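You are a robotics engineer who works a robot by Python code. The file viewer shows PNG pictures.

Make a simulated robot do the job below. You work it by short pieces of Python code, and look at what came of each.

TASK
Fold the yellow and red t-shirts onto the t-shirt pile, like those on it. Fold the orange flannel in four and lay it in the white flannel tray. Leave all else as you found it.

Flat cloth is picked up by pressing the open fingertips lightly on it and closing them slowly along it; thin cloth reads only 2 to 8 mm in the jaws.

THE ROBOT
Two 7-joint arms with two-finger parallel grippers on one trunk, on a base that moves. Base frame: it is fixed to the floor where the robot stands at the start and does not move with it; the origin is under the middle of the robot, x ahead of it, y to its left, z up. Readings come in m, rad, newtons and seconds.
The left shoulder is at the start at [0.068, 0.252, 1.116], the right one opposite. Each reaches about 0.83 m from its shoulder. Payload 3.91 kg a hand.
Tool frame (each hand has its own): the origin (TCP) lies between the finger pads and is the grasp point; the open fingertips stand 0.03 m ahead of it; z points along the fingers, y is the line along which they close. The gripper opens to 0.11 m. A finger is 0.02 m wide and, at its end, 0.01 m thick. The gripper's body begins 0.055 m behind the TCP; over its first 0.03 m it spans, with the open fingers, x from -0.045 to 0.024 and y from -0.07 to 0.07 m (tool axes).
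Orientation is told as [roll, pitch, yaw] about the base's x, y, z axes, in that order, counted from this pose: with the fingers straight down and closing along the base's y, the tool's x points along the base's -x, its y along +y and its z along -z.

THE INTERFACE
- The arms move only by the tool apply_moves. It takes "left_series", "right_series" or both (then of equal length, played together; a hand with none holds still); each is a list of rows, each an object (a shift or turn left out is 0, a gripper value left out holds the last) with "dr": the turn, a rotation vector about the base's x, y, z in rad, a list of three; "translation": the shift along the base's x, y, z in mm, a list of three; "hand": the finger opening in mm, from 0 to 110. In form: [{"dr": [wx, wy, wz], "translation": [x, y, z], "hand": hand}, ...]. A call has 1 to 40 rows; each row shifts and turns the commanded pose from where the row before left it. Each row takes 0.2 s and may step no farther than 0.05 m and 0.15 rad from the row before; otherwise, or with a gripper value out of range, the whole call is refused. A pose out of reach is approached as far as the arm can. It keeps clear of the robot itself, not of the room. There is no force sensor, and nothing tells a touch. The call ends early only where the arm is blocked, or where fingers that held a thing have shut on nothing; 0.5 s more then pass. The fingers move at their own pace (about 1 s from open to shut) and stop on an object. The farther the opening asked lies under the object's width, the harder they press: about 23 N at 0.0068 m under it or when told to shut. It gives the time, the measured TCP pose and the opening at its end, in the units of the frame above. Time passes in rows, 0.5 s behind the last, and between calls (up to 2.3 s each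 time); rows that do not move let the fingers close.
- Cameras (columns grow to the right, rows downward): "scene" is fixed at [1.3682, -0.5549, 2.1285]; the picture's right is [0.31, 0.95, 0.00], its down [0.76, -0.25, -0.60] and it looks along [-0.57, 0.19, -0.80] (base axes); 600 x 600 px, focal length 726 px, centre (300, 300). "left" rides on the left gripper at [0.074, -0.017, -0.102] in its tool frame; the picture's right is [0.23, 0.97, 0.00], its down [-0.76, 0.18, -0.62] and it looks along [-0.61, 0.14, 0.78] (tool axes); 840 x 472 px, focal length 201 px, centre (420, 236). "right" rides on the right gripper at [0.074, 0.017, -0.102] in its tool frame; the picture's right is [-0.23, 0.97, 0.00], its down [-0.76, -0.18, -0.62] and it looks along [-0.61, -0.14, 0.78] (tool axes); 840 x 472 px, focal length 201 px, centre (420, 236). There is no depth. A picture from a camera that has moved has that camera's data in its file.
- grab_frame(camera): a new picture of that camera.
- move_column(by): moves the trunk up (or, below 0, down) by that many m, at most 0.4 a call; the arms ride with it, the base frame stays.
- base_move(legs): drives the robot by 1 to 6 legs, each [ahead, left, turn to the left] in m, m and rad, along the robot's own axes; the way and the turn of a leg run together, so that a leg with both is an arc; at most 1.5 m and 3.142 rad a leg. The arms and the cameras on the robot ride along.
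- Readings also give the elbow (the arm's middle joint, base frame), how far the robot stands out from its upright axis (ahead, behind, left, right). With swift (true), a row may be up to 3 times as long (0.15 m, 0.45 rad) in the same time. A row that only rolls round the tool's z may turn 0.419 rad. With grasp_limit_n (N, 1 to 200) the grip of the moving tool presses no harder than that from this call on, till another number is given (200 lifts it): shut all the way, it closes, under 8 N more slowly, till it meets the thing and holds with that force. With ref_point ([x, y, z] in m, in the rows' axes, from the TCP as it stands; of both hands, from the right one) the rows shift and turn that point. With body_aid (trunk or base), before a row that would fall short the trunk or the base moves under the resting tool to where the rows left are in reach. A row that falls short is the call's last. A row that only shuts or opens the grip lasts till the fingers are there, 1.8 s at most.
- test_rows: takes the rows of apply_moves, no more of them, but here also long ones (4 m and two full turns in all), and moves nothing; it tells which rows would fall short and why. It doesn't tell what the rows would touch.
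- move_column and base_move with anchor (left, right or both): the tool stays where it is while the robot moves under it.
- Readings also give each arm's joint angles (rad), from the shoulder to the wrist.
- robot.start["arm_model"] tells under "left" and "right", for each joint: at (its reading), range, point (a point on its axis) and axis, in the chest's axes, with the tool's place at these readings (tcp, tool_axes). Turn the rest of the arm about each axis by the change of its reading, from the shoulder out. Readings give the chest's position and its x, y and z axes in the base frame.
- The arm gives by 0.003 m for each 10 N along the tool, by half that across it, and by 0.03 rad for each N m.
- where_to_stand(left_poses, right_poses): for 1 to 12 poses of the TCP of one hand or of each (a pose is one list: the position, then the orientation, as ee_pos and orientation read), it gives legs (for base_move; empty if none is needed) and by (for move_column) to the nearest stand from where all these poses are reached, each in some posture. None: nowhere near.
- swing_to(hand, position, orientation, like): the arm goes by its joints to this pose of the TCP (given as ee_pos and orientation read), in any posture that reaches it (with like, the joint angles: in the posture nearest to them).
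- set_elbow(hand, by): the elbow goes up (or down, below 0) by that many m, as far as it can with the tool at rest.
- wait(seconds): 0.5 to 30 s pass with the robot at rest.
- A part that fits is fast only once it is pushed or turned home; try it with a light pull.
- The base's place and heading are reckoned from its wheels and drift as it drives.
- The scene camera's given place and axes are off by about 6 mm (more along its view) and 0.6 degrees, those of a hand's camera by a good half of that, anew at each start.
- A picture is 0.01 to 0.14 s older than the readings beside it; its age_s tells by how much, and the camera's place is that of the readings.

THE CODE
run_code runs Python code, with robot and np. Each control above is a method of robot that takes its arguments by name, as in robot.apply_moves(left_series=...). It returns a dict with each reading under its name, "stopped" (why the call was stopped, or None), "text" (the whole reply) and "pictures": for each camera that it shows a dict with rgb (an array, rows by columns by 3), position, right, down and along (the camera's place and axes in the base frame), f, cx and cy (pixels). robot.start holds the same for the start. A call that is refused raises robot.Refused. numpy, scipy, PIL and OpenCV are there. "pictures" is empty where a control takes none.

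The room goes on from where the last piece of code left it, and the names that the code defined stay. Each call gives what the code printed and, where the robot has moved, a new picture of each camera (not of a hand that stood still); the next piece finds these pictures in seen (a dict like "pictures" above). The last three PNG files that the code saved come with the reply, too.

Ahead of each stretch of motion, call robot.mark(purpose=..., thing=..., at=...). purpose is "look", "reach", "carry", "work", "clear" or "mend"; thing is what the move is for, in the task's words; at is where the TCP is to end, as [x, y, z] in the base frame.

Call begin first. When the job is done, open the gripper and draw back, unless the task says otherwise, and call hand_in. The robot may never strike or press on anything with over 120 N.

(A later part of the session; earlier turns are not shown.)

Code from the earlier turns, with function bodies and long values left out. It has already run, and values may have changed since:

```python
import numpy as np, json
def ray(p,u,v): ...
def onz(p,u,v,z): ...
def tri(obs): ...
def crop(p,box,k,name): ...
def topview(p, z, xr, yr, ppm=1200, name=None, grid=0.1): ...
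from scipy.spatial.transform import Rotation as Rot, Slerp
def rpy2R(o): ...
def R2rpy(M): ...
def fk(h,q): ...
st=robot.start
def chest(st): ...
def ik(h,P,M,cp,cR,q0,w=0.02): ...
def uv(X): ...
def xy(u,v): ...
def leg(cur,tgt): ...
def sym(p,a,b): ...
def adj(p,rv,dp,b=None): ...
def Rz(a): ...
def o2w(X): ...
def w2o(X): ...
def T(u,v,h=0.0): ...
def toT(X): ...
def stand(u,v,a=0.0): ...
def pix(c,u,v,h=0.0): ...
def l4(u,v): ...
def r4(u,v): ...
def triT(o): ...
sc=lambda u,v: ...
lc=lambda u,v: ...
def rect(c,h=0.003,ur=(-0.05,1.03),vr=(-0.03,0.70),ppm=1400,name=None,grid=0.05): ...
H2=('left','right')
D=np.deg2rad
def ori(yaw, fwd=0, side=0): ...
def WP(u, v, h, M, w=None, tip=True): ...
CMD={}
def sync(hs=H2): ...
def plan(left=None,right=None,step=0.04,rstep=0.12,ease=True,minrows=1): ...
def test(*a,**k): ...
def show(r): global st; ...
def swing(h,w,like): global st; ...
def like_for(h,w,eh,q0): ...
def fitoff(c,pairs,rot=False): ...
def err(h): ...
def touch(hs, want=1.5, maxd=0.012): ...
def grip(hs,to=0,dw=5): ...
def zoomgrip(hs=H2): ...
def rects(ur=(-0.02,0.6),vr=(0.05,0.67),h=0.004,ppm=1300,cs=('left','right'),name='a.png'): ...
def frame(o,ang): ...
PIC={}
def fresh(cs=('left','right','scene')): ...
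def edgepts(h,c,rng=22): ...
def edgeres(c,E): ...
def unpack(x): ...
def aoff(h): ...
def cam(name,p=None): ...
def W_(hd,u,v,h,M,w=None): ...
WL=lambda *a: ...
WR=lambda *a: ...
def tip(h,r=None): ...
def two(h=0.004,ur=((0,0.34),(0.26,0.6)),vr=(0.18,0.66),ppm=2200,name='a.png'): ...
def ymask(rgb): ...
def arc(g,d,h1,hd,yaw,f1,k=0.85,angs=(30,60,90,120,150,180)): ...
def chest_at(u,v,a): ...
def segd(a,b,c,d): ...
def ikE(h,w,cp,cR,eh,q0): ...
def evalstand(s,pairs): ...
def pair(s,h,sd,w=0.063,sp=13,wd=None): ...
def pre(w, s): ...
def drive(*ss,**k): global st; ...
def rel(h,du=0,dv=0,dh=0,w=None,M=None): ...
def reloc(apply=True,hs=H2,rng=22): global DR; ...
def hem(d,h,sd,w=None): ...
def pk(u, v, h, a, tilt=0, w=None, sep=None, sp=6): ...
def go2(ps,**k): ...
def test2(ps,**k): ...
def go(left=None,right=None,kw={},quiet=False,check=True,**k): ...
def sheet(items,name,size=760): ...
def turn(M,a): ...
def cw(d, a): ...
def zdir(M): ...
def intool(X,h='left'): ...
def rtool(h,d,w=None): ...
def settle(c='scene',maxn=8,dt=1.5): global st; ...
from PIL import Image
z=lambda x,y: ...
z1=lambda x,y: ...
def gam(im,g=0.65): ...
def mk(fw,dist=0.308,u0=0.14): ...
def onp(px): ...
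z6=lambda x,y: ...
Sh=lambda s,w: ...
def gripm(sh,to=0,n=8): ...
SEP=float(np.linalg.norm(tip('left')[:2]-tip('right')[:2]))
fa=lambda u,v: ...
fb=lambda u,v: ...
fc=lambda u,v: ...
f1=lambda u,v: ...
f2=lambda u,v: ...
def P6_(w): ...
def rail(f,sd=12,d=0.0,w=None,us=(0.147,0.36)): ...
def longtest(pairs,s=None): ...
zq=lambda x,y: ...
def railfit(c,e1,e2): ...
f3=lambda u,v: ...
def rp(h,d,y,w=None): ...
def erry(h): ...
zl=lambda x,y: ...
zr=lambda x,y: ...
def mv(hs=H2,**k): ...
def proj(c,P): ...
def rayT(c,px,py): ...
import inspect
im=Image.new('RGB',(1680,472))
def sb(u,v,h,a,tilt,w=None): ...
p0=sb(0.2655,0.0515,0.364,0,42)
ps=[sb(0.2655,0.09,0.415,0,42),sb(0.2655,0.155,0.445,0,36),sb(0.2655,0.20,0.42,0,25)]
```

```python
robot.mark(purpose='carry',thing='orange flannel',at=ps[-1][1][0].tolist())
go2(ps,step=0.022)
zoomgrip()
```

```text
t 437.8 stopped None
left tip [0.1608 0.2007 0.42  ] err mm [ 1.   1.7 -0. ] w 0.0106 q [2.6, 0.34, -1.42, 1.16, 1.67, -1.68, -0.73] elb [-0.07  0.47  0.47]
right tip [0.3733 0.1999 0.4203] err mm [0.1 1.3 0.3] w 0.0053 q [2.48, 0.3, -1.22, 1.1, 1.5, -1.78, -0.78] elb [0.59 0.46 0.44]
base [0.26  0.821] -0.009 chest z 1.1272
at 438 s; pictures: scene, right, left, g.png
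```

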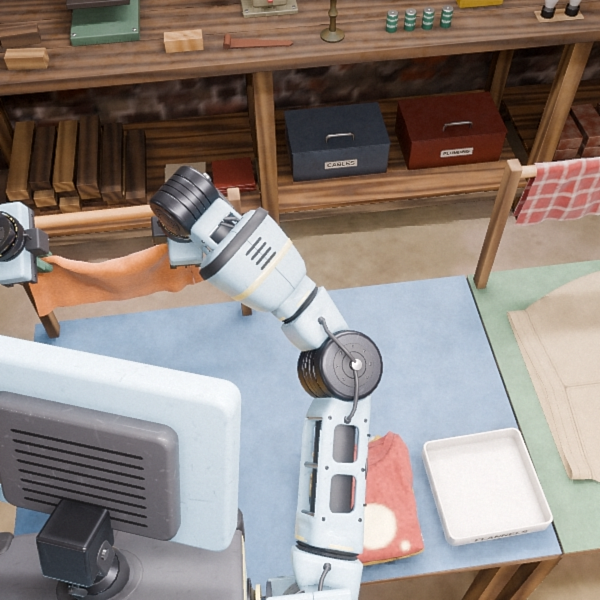

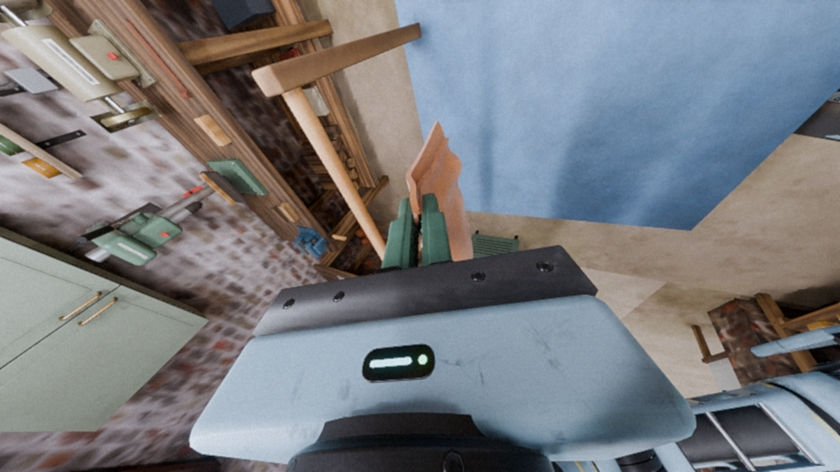

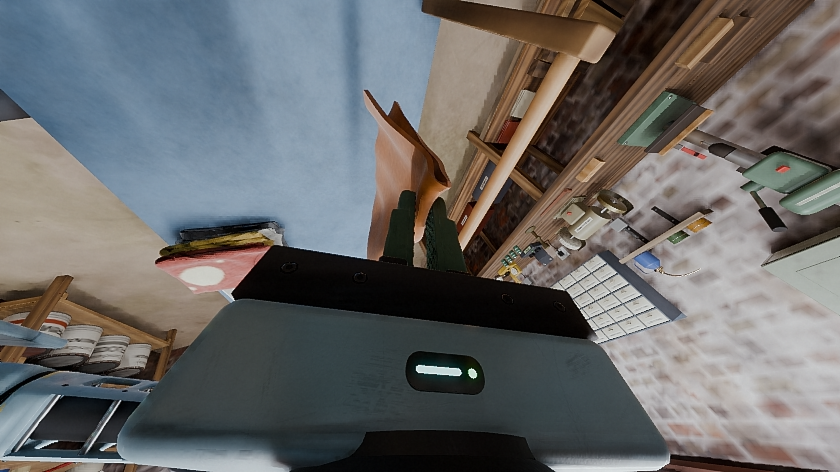

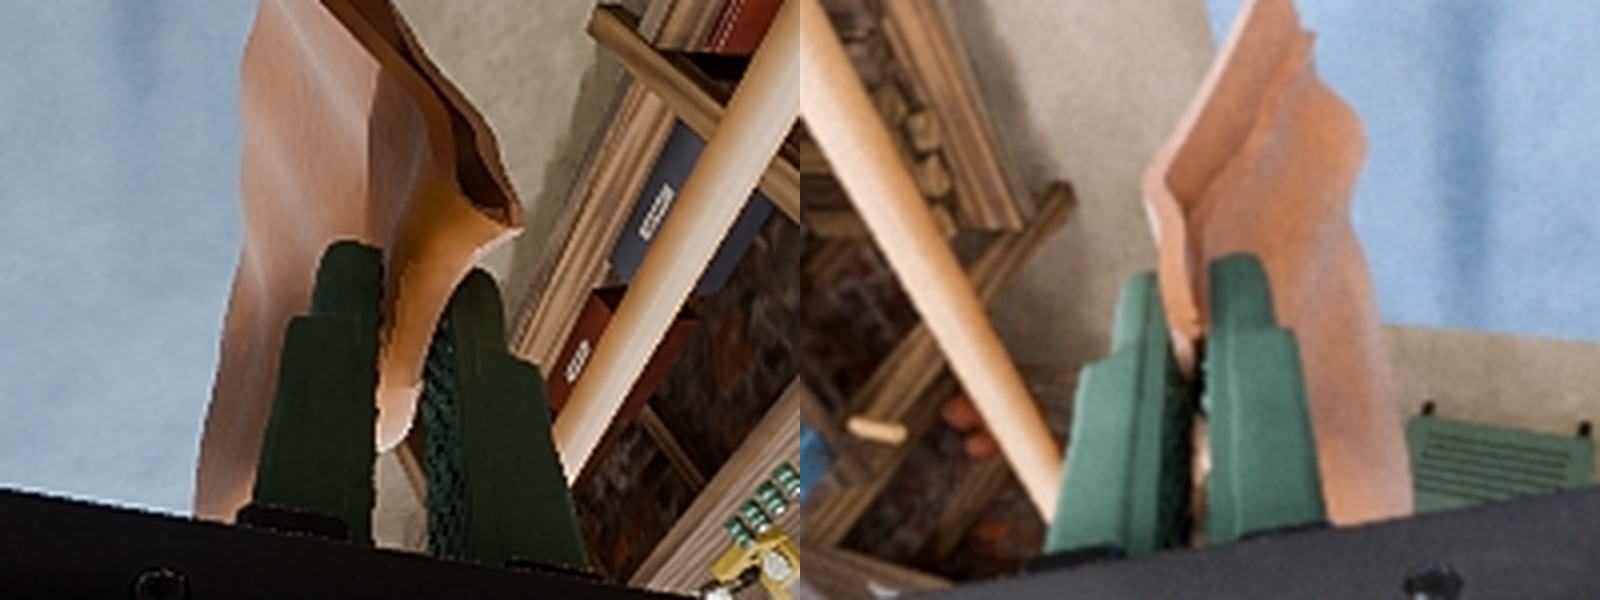

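```python
fresh()
Image.fromarray(PIC['scene']['rgb']).crop((0,200,240,350)).resize((1440,900),Image.LANCZOS).save('s.png')
im=Image.new('RGB',(1440,1080))
for i,h in enumerate(H2): im.paste(Image.fromarray(PIC[h]['rgb']).crop((350 if i==0 else 380,80,470 if i==0 else 500,260)).resize((720,1080),Image.LANCZOS),(720*i,0))
im.save('a.png')
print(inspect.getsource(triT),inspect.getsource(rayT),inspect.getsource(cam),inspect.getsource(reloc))
```

```text
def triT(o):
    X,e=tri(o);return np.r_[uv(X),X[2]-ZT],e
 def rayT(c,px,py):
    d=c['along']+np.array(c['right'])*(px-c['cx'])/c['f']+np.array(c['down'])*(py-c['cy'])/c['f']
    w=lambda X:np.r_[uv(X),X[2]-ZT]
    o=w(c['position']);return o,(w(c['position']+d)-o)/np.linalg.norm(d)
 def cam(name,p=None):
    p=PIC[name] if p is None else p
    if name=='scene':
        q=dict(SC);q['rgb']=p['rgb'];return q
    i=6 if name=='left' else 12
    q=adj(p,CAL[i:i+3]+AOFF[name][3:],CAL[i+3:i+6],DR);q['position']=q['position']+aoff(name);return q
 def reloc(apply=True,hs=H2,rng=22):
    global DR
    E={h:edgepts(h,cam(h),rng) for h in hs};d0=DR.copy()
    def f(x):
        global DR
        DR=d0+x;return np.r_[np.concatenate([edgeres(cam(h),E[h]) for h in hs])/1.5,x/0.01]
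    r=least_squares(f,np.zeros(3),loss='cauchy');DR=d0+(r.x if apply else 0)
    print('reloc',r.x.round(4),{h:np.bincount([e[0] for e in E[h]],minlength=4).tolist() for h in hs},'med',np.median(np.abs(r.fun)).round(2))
at 441 s; pictures: s.png, a.png
```

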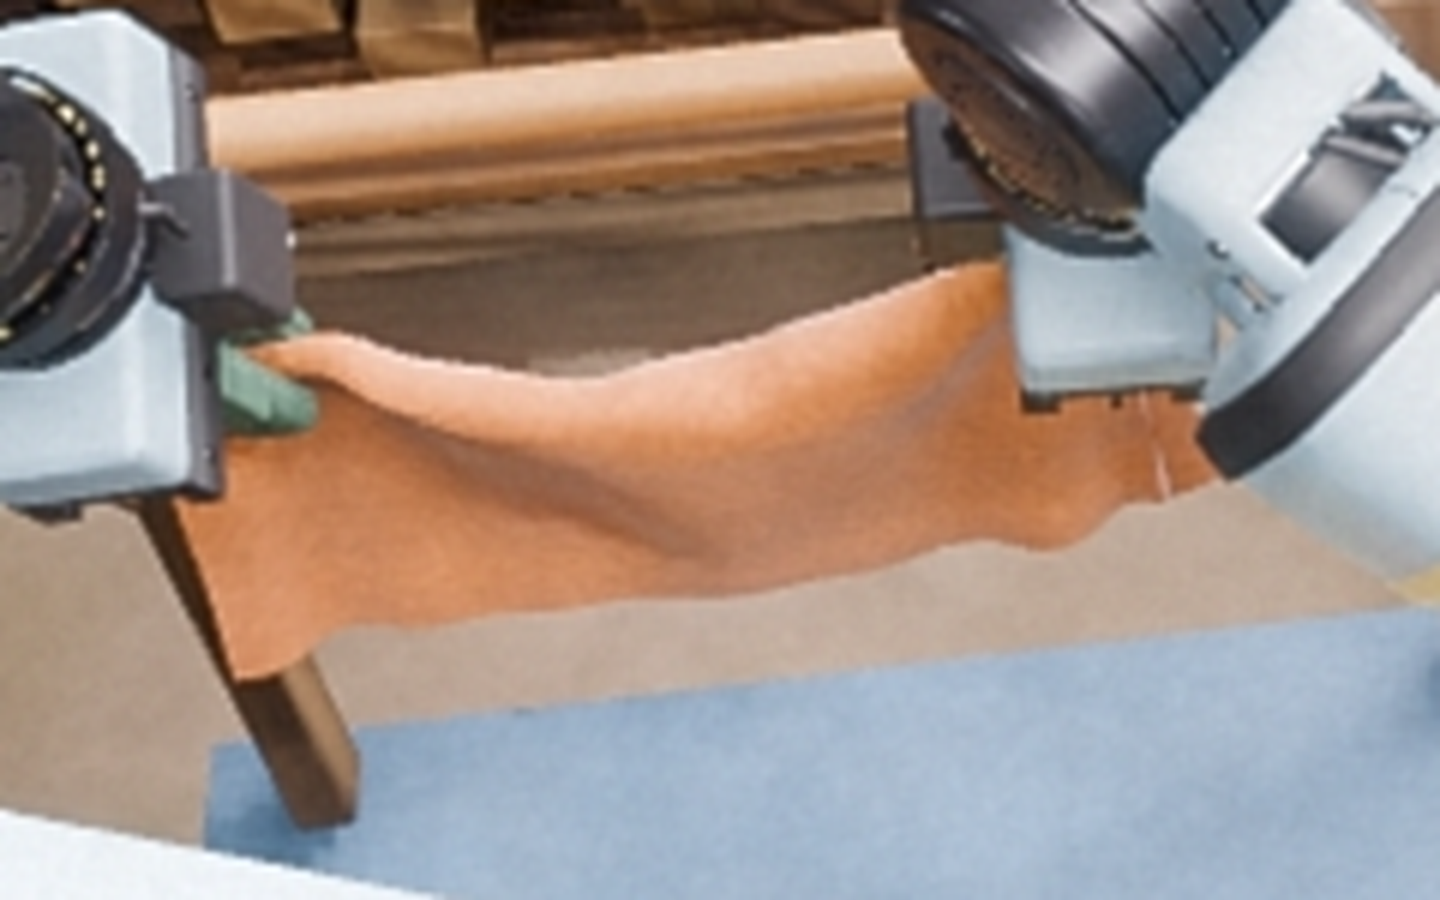

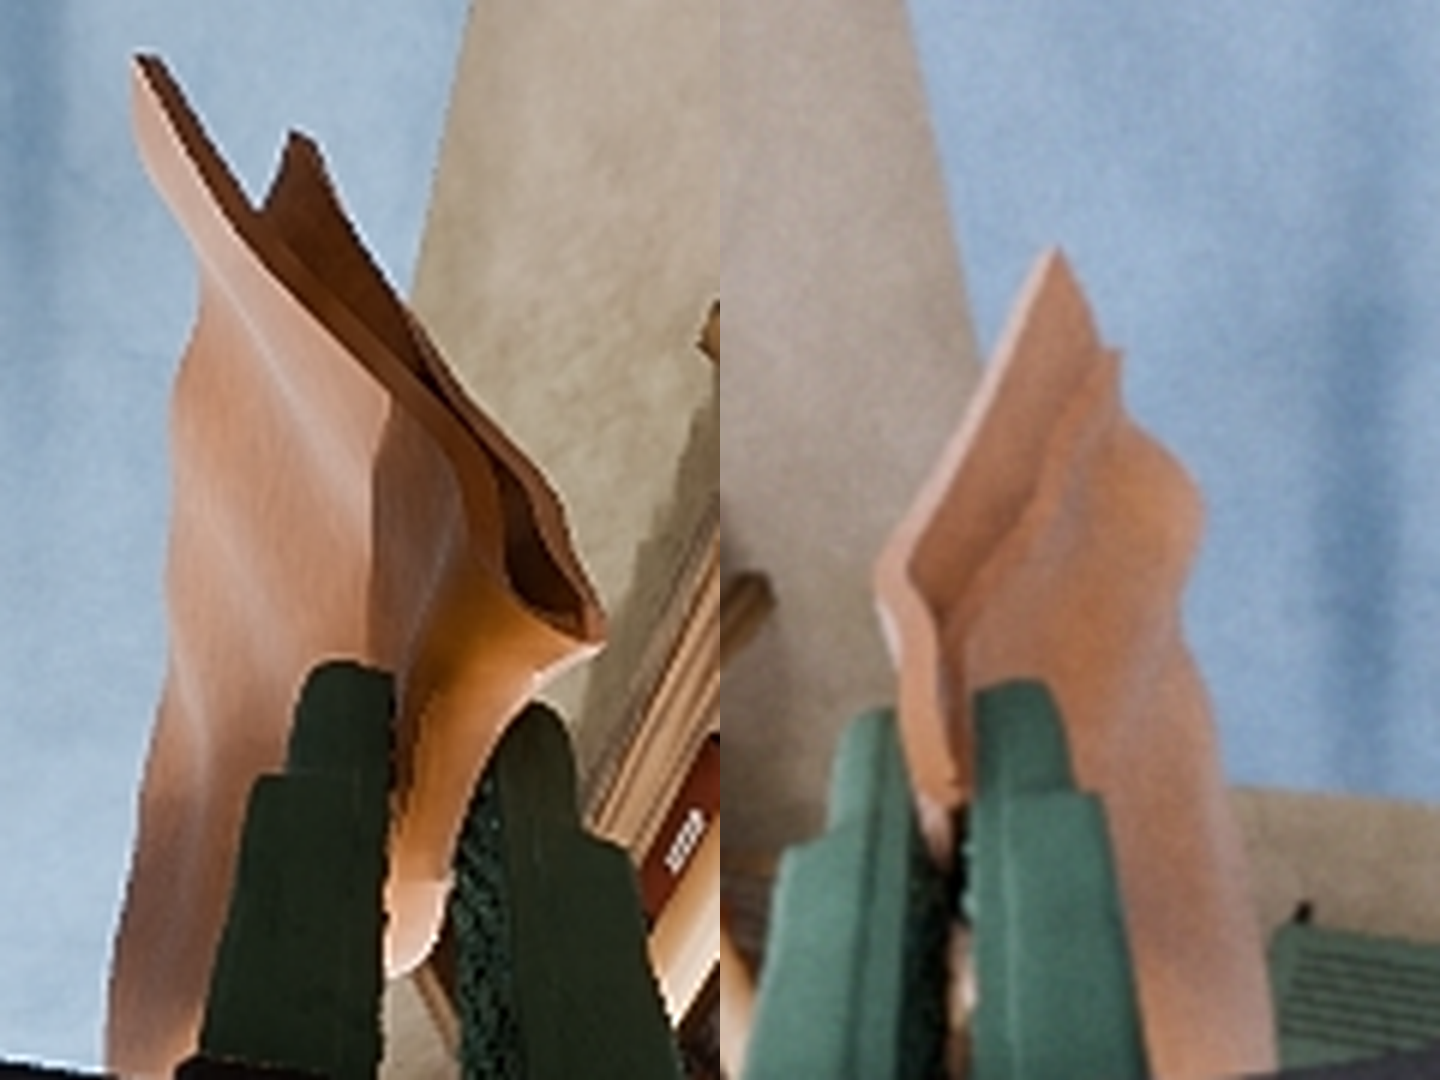

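```python
cs,cl,cr=cam('scene'),cam('left'),cam('right')
print('FL',triT([(cs,39.7,313.3),(cl,374.5,89.7)]))
print('FR',triT([(cs,194.2,282.8),(cr,445.8,138.3)]))
for nm,c,p in(('BL',cl,(400,102)),('BR',cr,(436,121)),('foldL',cl,(450,187))):
    o,d=rayT(c,*p)
    print(nm,[(o+d*(h-o[2])/d[2]).round(3).tolist() for h in ((0.30,0.31,0.32) if nm!='foldL' else (0.40,0.41,0.42,0.43))])
for p in((55,255.5),(95,263),(130,257),(162,244)):
    o,d=rayT(cs,*p);print('top',(o+d*(0.2-o[1])/d[1]).round(3))
for p in((70,304.5),(115,299.5),(160,290.5)):
    o,d=rayT(cs,*p);print('hem',(o+d*(0.19-o[1])/d[1]).round(3))
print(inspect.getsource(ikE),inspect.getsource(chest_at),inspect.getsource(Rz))
```

```text
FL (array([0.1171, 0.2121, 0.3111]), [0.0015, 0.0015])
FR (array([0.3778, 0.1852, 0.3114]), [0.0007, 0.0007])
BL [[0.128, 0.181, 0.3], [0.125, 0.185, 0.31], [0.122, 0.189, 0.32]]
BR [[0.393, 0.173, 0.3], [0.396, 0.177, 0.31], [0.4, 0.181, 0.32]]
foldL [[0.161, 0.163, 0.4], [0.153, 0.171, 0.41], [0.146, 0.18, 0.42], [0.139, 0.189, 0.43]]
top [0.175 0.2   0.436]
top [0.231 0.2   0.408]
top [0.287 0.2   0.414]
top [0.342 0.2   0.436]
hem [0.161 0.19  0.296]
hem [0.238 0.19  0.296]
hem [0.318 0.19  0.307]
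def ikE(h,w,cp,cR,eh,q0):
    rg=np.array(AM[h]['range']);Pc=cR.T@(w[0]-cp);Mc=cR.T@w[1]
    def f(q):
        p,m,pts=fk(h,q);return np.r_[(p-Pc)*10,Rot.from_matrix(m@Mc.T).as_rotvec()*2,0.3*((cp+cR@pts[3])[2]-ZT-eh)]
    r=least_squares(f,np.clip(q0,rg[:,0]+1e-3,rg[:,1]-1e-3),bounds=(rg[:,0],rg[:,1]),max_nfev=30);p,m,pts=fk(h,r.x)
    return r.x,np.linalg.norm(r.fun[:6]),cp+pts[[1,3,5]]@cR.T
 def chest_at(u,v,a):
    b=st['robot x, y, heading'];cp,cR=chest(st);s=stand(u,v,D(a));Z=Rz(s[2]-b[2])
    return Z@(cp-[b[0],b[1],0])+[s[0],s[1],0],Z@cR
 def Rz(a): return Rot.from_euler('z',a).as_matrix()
at 441 s; pictures: none, as the robot has not moved
```

```python
def lay(cu,cv,a,sep=0.218):
    # strip centre (cu,cv); n: direction from hems to fold
    n=np.array([np.sin(D(a)),np.cos(D(a))]);c=np.array([cu,cv]);hemp=c-0.068*n
    P=lambda s,h,t,w=None:pk(*(hemp+s*n),h,a,t,w,sep=sep,sp=8)
    return P
for cu,cv,a in((0.27,0.29,0),(0.27,0.30,20),(0.27,0.30,30),(0.27,0.32,40),(0.30,0.30,30)):
    P=lay(cu,cv,a)
    L=[P(0.0,0.12,15),P(0.06,0.07,30),P(0.115,0.012,45)]
    S2=[pk(cu,cv,0.005,a-90,0,sep=0.092),pk(cu,cv,0.16,a-90,0,sep=0.092),pk(cu,cv,0.16,0,0,sep=0.092)]
    print(cu,cv,a,evalstand((0.26,0.821,0),L+S2[:2]))
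    print('  ',longtest(L)[:300].replace('\n',' | '))
    print('  ',longtest([pk(cu,cv,0.16,0,0,sep=0.15),pk(cu,cv,0.1,a-90,0,sep=0.12)]+S2)[:400].replace('\n',' | '))
```

```text
0.27 0.29 0 [[0.49, 0.49, 0.28, 0.0], [0.38, 0.38, 0.28, 0.0], [0.31, 0.32, 0.28, 0.0], [0.59, 0.47, 0.1, 0.0], [0.59, 0.47, 0.09, 0.0]]
   every row is in reach
   every row is in reach
0.27 0.3 20 [[0.43, 0.53, 0.28, 0.0], [0.35, 0.42, 0.28, 0.0], [0.32, 0.35, 0.28, 0.0], [0.57, 0.46, 0.13, 0.0], [0.57, 0.46, 0.13, 0.0]]
   every row is in reach
   every row is in reach
0.27 0.3 30 [[0.41, 0.55, 0.29, 0.0], [0.35, 0.45, 0.29, 0.0], [0.34, 0.38, 0.29, 0.0], [0.56, 0.46, 0.13, 0.0], [0.56, 0.46, 0.13, 0.0]]
   every row is in reach
   every row is in reach
0.27 0.32 40 [[0.38, 0.56, 0.29, 0.0], [0.34, 0.46, 0.29, 0.0], [0.36, 0.4, 0.29, 0.0], [0.53, 0.44, 0.13, 0.0], [0.53, 0.44, 0.13, 0.0]]
   every row is in reach
   every row is in reach
0.3 0.3 30 [[0.42, 0.55, 0.29, 0.0], [0.37, 0.44, 0.29, 0.0], [0.36, 0.38, 0.29, 0.0], [0.57, 0.44, 0.13, 0.0], [0.58, 0.44, 0.13, 0.0]]
   every row is in reach
   every row is in reach
at 441 s; pictures: scene
```

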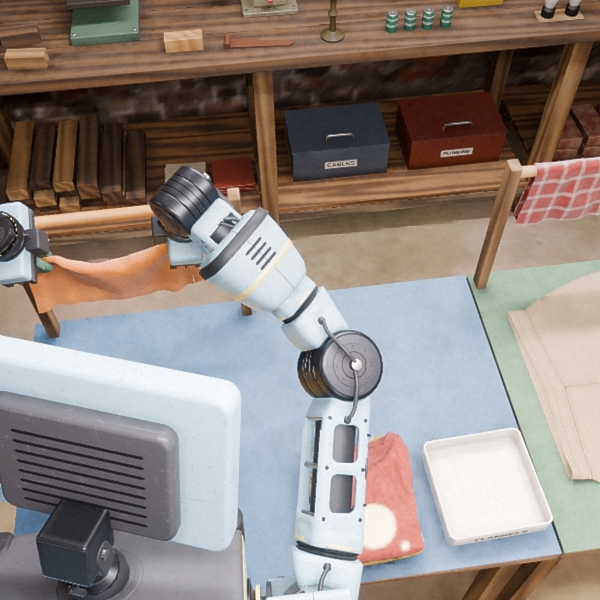

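```python
P=lay(0.24,0.30,30)
ps=[pk(0.215,0.205,0.25,18,20,sep=0.217,sp=8),P(-0.025,0.135,20),P(0.012,0.10,25),P(0.06,0.06,34),P(0.105,0.028,42),P(0.125,0.016,44)]
robot.mark(purpose='work',thing='orange flannel (first fold, lay flat)',at=ps[-1][1][0].tolist())
go2(ps,step=0.027)
fresh();rects(ur=(0.02,0.46),vr=(0.08,0.52),h=0.006,ppm=1700)
zoomgrip()
```

```text
t 445.5 stopped None
left tip [0.1764 0.404  0.0159] err mm [ 0.5  2.3 -0.1] w 0.0057 q [2.1, 0.2, -2.06, 2.3, 0.8, -1.84, 1.08] elb [-0.03  0.42  0.29]
right tip [0.3639 0.2955 0.0156] err mm [ 0.6  1.  -0.3] w 0.0053 q [1.58, 0.84, -1.4, 2.09, 0.77, -0.89, -0.78] elb [0.74 0.54 0.19]
base [0.26  0.821] -0.009 chest z 1.1264
at 446 s; pictures: scene, right, left, a.png, g.png
```

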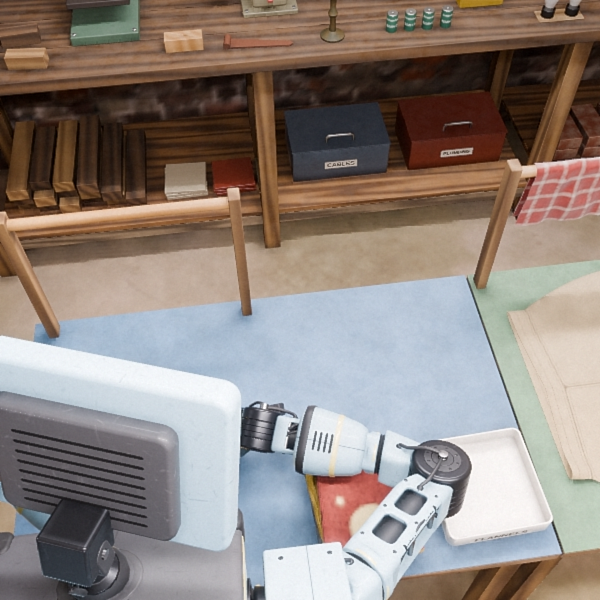

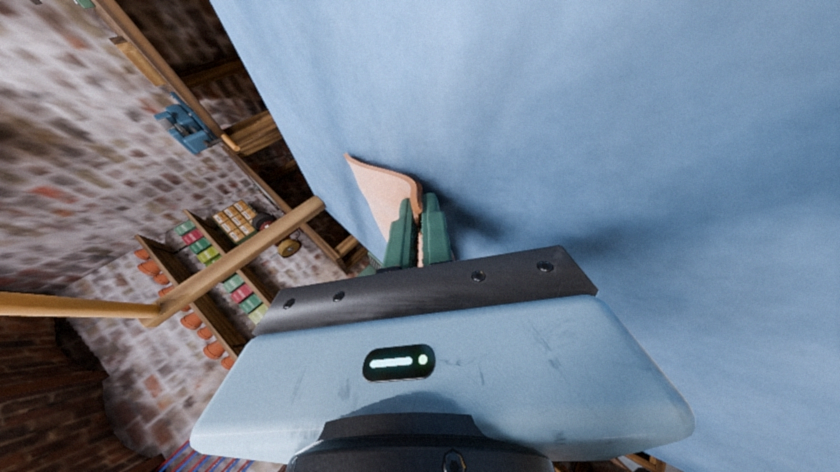

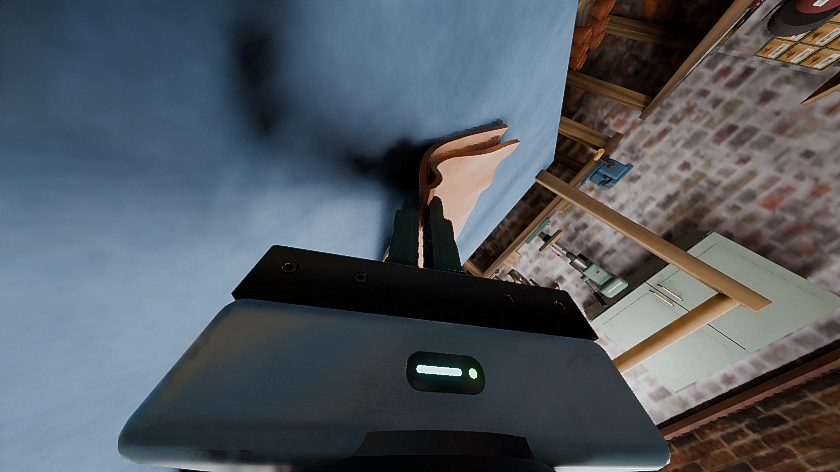

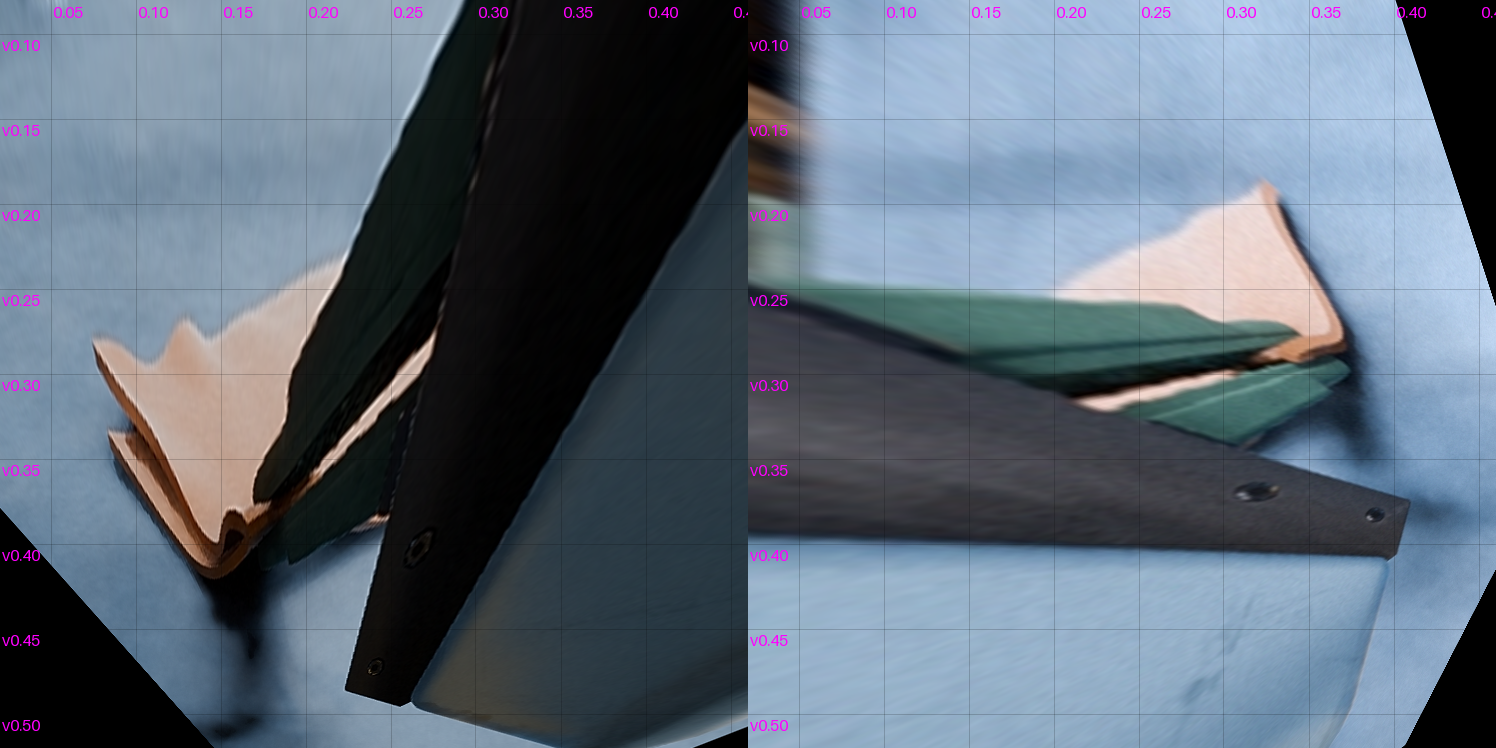

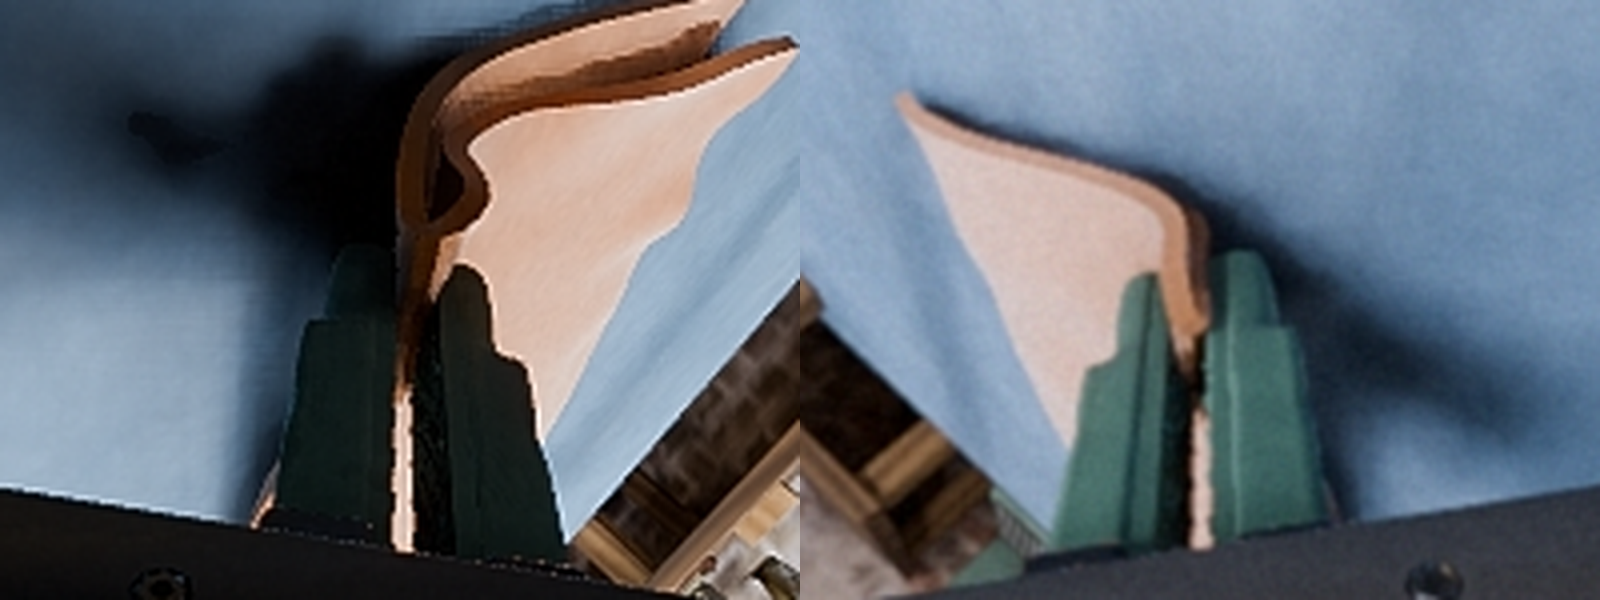

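```python
robot.mark(purpose='clear',thing='orange flannel',at=P(0.16,0.04,40)[1][0].tolist())
r=robot.set_elbow(hand='right',by=0.12);show(r)
ps=[P(0.128,0.019,44,22),P(0.150,0.024,43,26),P(0.172,0.045,38,30),P(0.165,0.12,20,45)]
test2(ps,step=0.02)
```

```text
t 447.2 stopped None
left tip [0.1764 0.404  0.0156] err mm [ 0.6  2.3 -0.4] w 0.0053 q [2.1, 0.2, -2.06, 2.3, 0.8, -1.84, 1.08] elb [-0.03  0.42  0.29]
right tip [0.364  0.295  0.0156] err mm [ 0.3  1.2 -0.4] w 0.0053 q [2.15, 0.77, -2.09, 2.09, 0.62, -0.6, -0.3] elb [0.73 0.5  0.3 ]
base [0.26  0.821] -0.009 chest z 1.1267
rows 9
every row is in reach
at 447 s; pictures: scene
```

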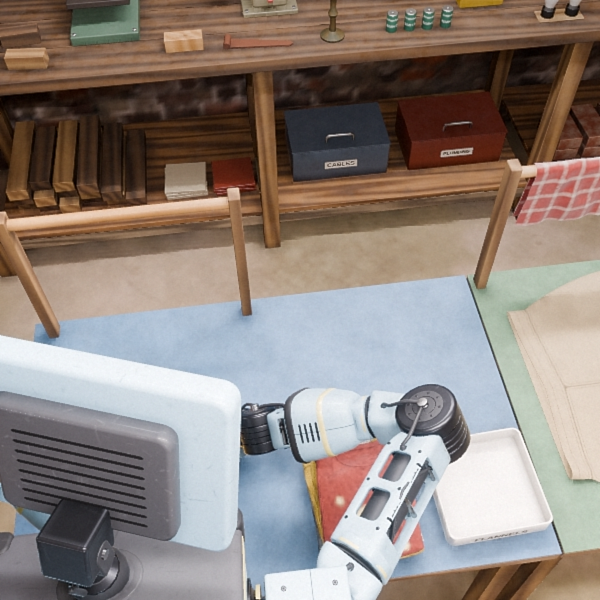

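```python
go2([P(0.127,0.019,44,22)],minrows=2,quiet=True)
ps=[P(0.150,0.024,43,26),P(0.170,0.045,38,30),P(0.150,0.11,15,45),pk(0.245,0.325,0.15,10,0,55,sep=0.20,sp=6)]
go2(ps,step=0.025)
fresh();rects(ur=(0.02,0.46),vr=(0.08,0.52),h=0.006,ppm=1700)
```

```text
t 451.1 stopped None
left tip [0.1484 0.3426 0.1502] err mm [0.5 1.8 0.2] w 0.0543 q [2.32, 0.63, -1.66, 1.89, 1.8, -1.46, -0.14] elb [-0.16  0.47  0.36]
right tip [0.3447 0.3073 0.1501] err mm [-0.2  1.2  0.1] w 0.0541 q [2.57, 0.38, -2.04, 1.62, 2.1, -1.23, -0.72] elb [0.62 0.47 0.44]
base [0.26  0.821] -0.009 chest z 1.1246
at 451 s; pictures: scene, right, left, a.png
```

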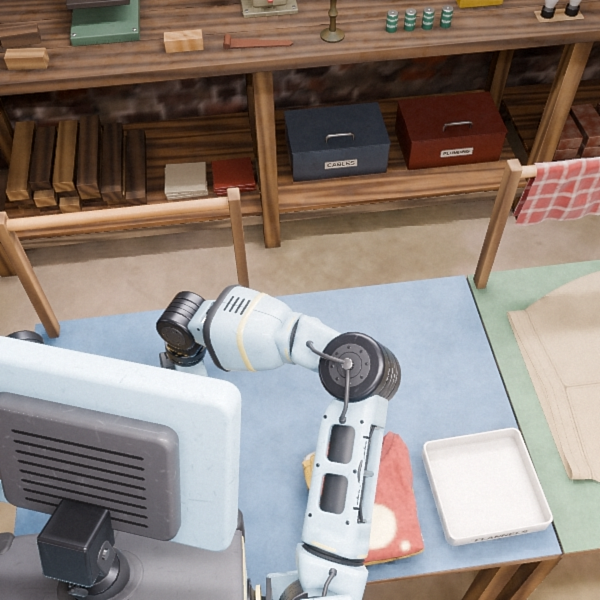

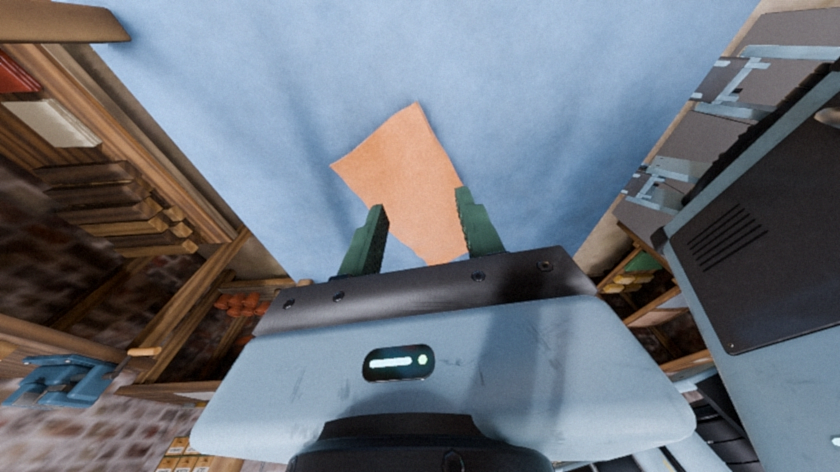

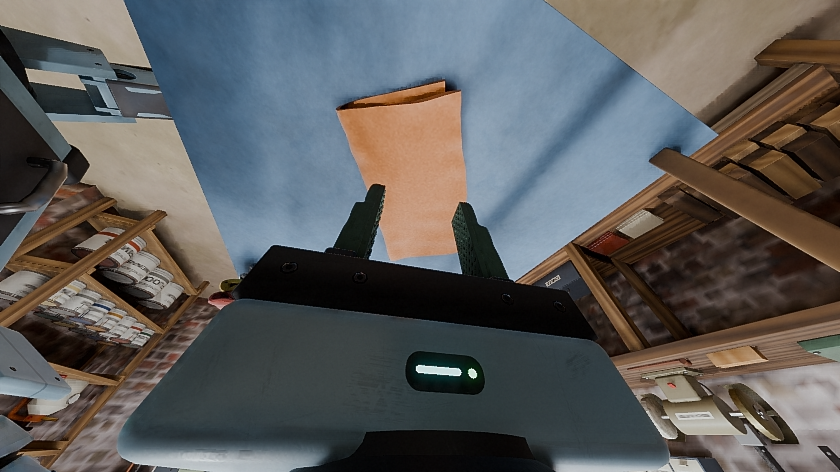

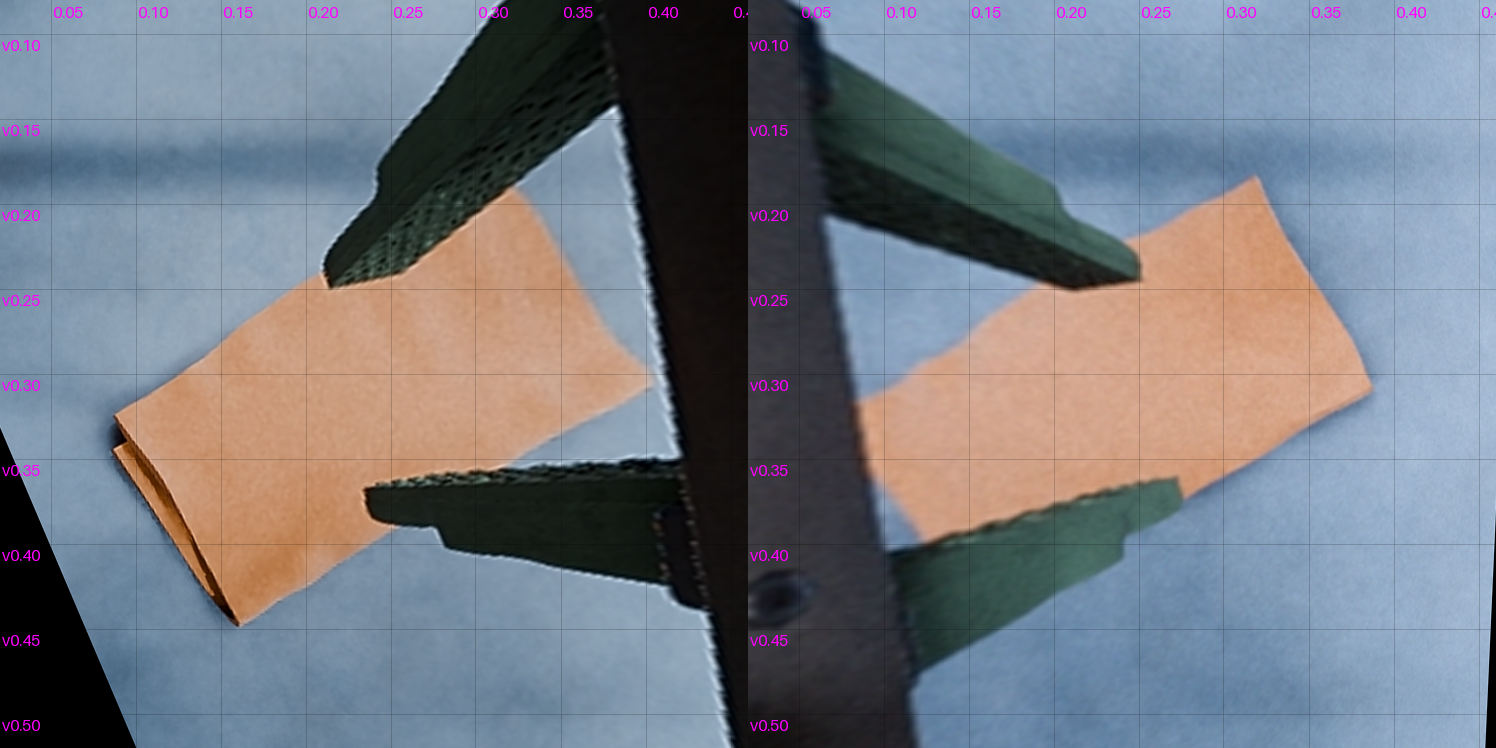

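```python
print('SEP',SEP)
cu,cv,a2=0.2404,0.3227,-58.8
ps=[pk(0.243,0.323,0.125,-25,0,52,sep=0.135,sp=8),pk(cu,cv,0.05,a2,0,52,sep=0.092,sp=8)]
test2(ps+[pk(cu,cv,0.005,a2,0,52,sep=0.092,sp=8)])
robot.mark(purpose='reach',thing='orange flannel (middle, second fold)',at=pk(cu,cv,0.005,a2,0,52,sep=0.092,sp=8)[1][0].tolist())
go2(ps)
fresh();rects(ur=(0.02,0.46),vr=(0.08,0.52),h=0.008,ppm=1700)
```

```text
SEP 0.11628425097762145
rows 13
every row is in reach
t 454.0 stopped None
left tip [0.2187 0.2842 0.0498] err mm [ 1.4  1.9 -0.2] w 0.0513 q [2.06, 0.31, -1.64, 1.42, 1.71, -1.48, -1.5] elb [-0.06  0.42  0.29]
right tip [0.2652 0.3622 0.0497] err mm [ 0.3  0.9 -0.3] w 0.0511 q [2.53, 0.13, -2.18, 1.83, 1.82, -0.89, 0.96] elb [0.53 0.45 0.43]
base [0.26  0.821] -0.009 chest z 1.1256
at 454 s; pictures: scene, right, left, a.png
```

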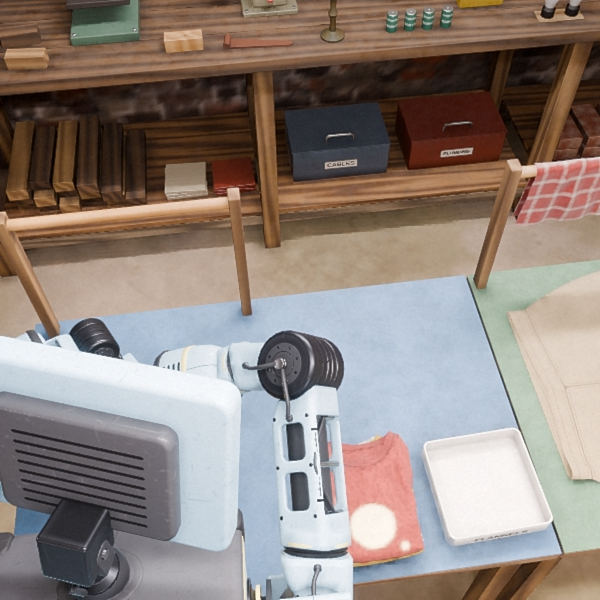

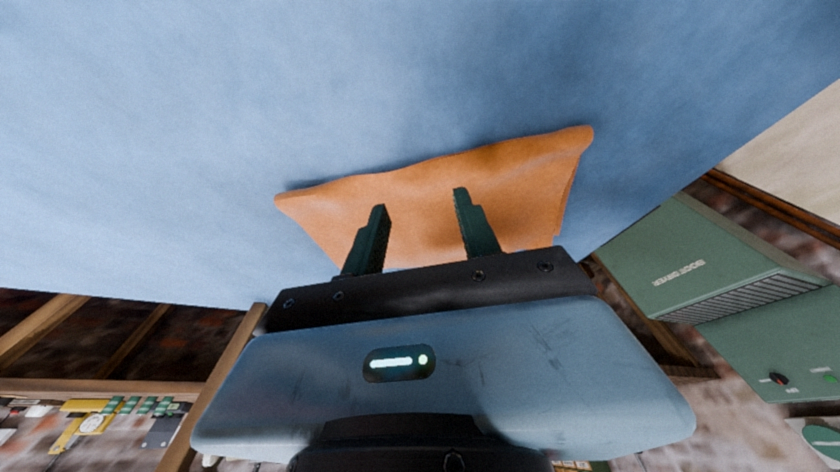

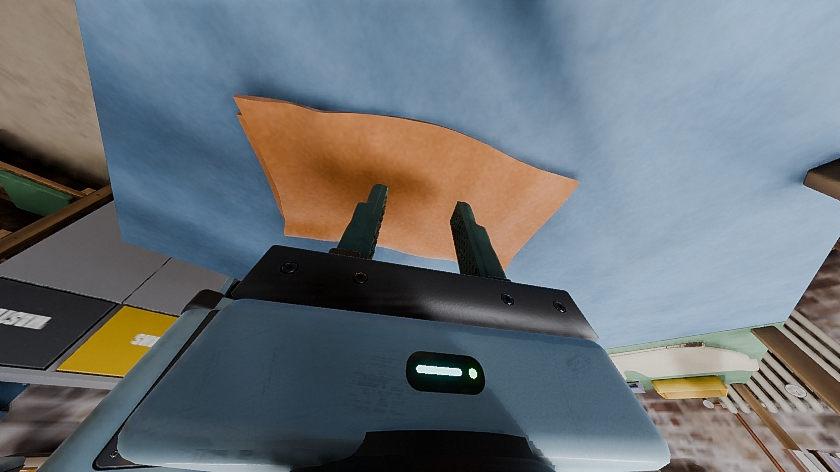

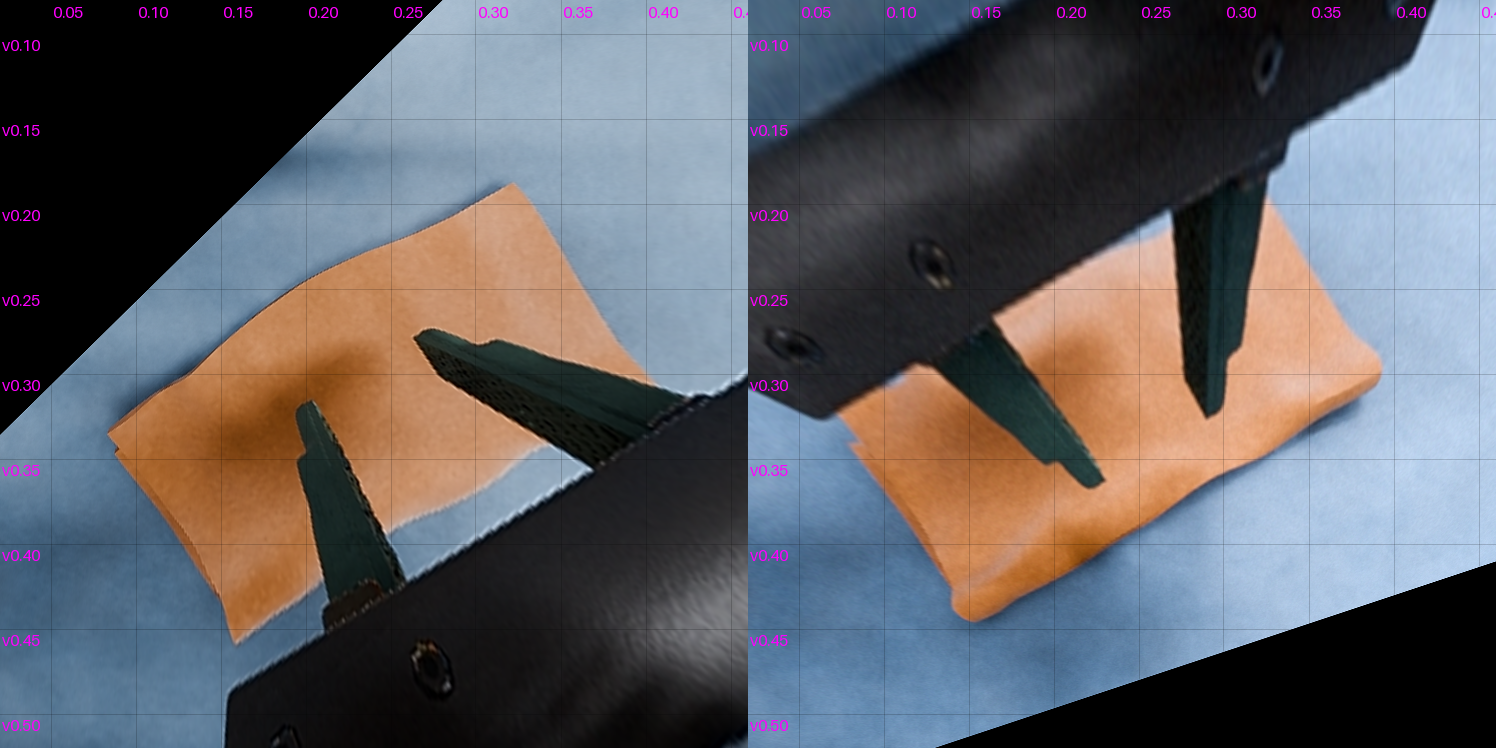

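```python
cu,cv=0.2392,0.3205
go2([pk(cu,cv,0.008,a2,0,52,sep=0.097,sp=8)],step=0.02)
touch(H2,want=1.8,maxd=0.012)
show(st);zoomgrip()
```

```text
t 455.3 stopped None
left tip [0.2166 0.2797 0.0093] err mm [1.2 2.3 1.3] w 0.0513 q [2.0, 0.3, -1.68, 1.37, 1.67, -1.42, -1.53] elb [-0.06  0.42  0.27]
right tip [0.2654 0.3616 0.0099] err mm [-0.1  1.1  1.8] w 0.0511 q [2.45, 0.1, -2.23, 1.8, 1.73, -0.83, 1.01] elb [0.53 0.44 0.41]
base [0.26  0.821] -0.009 chest z 1.1273
t 455.3 stopped None
left tip [0.2166 0.2797 0.0093] err mm [1.2 2.3 1.3] w 0.0513 q [2.0, 0.3, -1.68, 1.37, 1.67, -1.42, -1.53] elb [-0.06  0.42  0.27]
right tip [0.2654 0.3616 0.0099] err mm [-0.1  1.1  1.8] w 0.0511 q [2.45, 0.1, -2.23, 1.8, 1.73, -0.83, 1.01] elb [0.53 0.44 0.41]
base [0.26  0.821] -0.009 chest z 1.1273
at 455 s; pictures: scene, right, left, g.png
```

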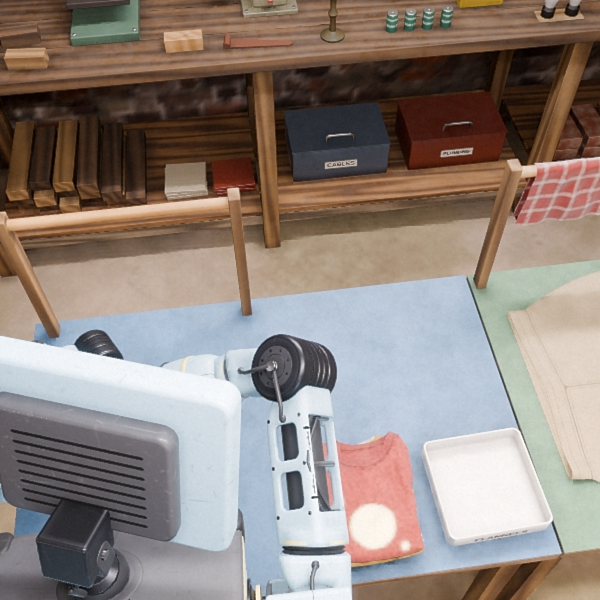

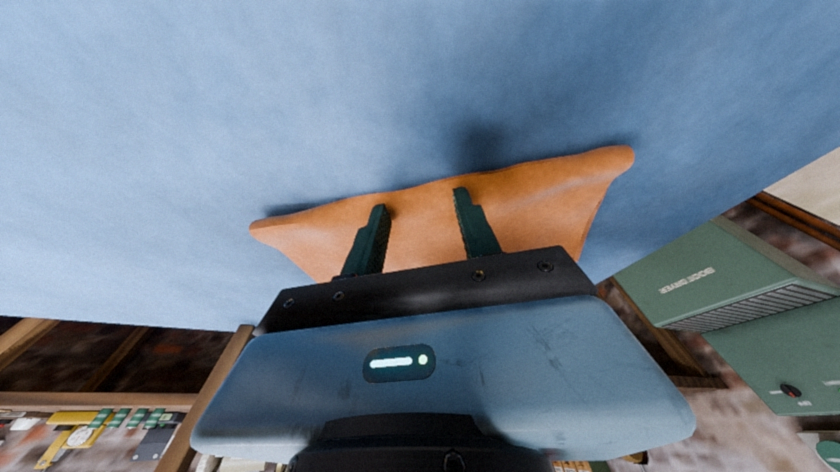

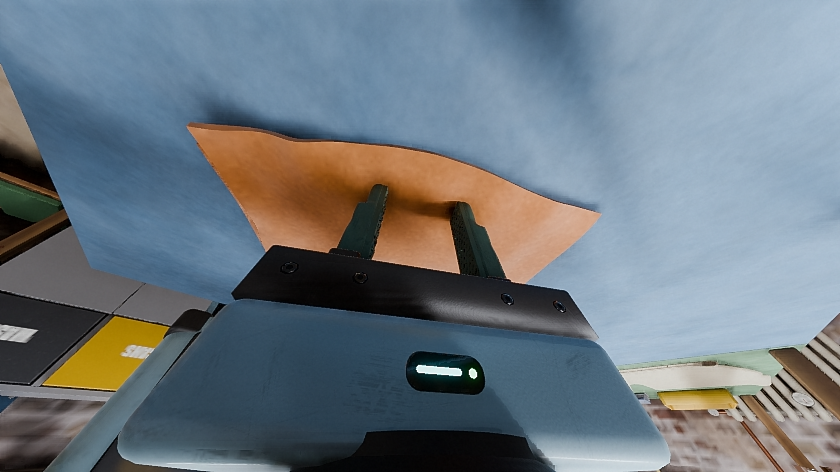

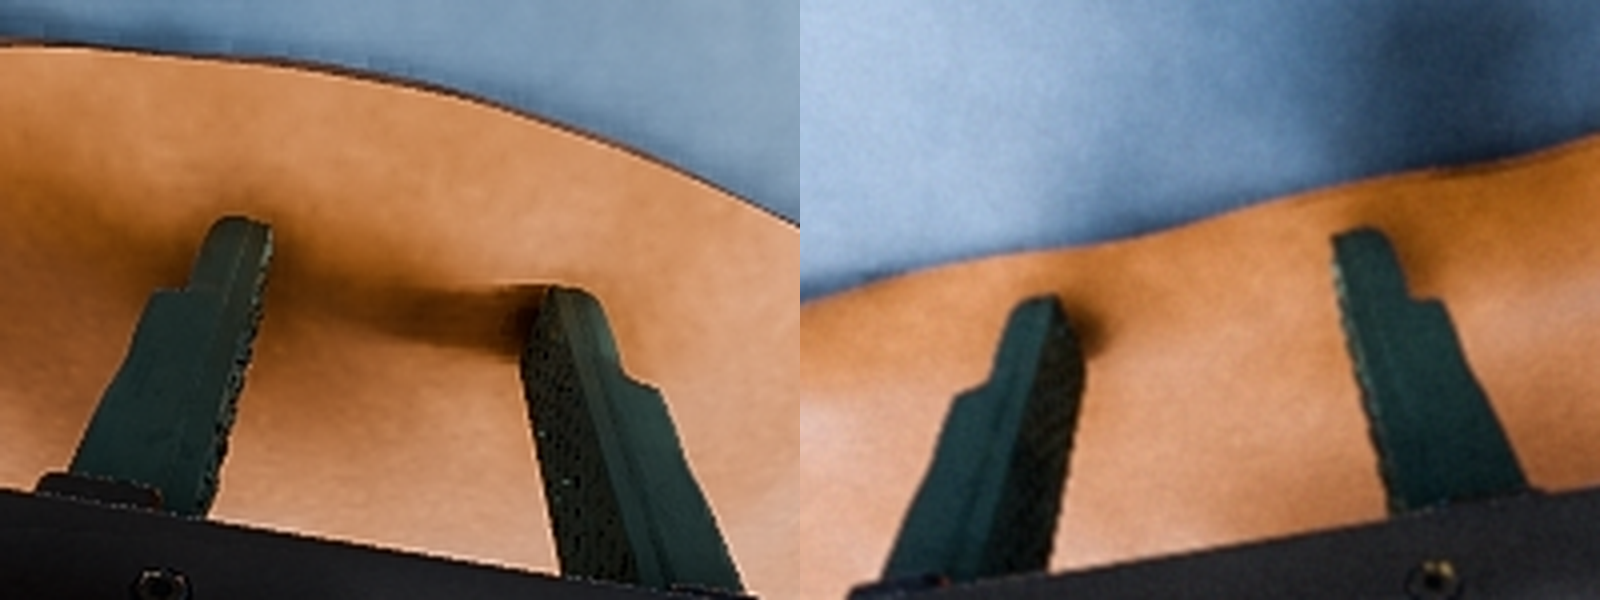

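```python
robot.mark(purpose='work',thing='orange flannel (second fold)',at=CMD['right'][0].tolist())
ws=np.linspace(52,0,11)[1:];out={}
for h,dz in(('left',-0.9),('right',-0.4)):
    out[h+'_series']=[{'translation':[0,0,dz]}]+[{'hand':float(w)} for w in ws]
    CMD[h]=(CMD[h][0]+[0,0,dz/1000],CMD[h][1],0)
r=robot.apply_moves(**out,grasp_limit_n=200);show(r);zoomgrip()
fresh();rects(ur=(0.02,0.46),vr=(0.08,0.52),h=0.008,ppm=1700)
```

```text
t 459.9 stopped None
left tip [0.2175 0.2801 0.0096] err mm [1.9 3.2 2.5] w 0.009 q [2.0, 0.3, -1.68, 1.37, 1.67, -1.42, -1.53] elb [-0.06  0.42  0.27]
right tip [0.2653 0.3608 0.0101] err mm [-0.6  1.1  2.4] w 0.0106 q [2.47, 0.09, -2.25, 1.81, 1.73, -0.81, 1.02] elb [0.52 0.44 0.41]
base [0.26  0.821] -0.009 chest z 1.1266
at 460 s; pictures: scene, right, left, g.png, a.png
```

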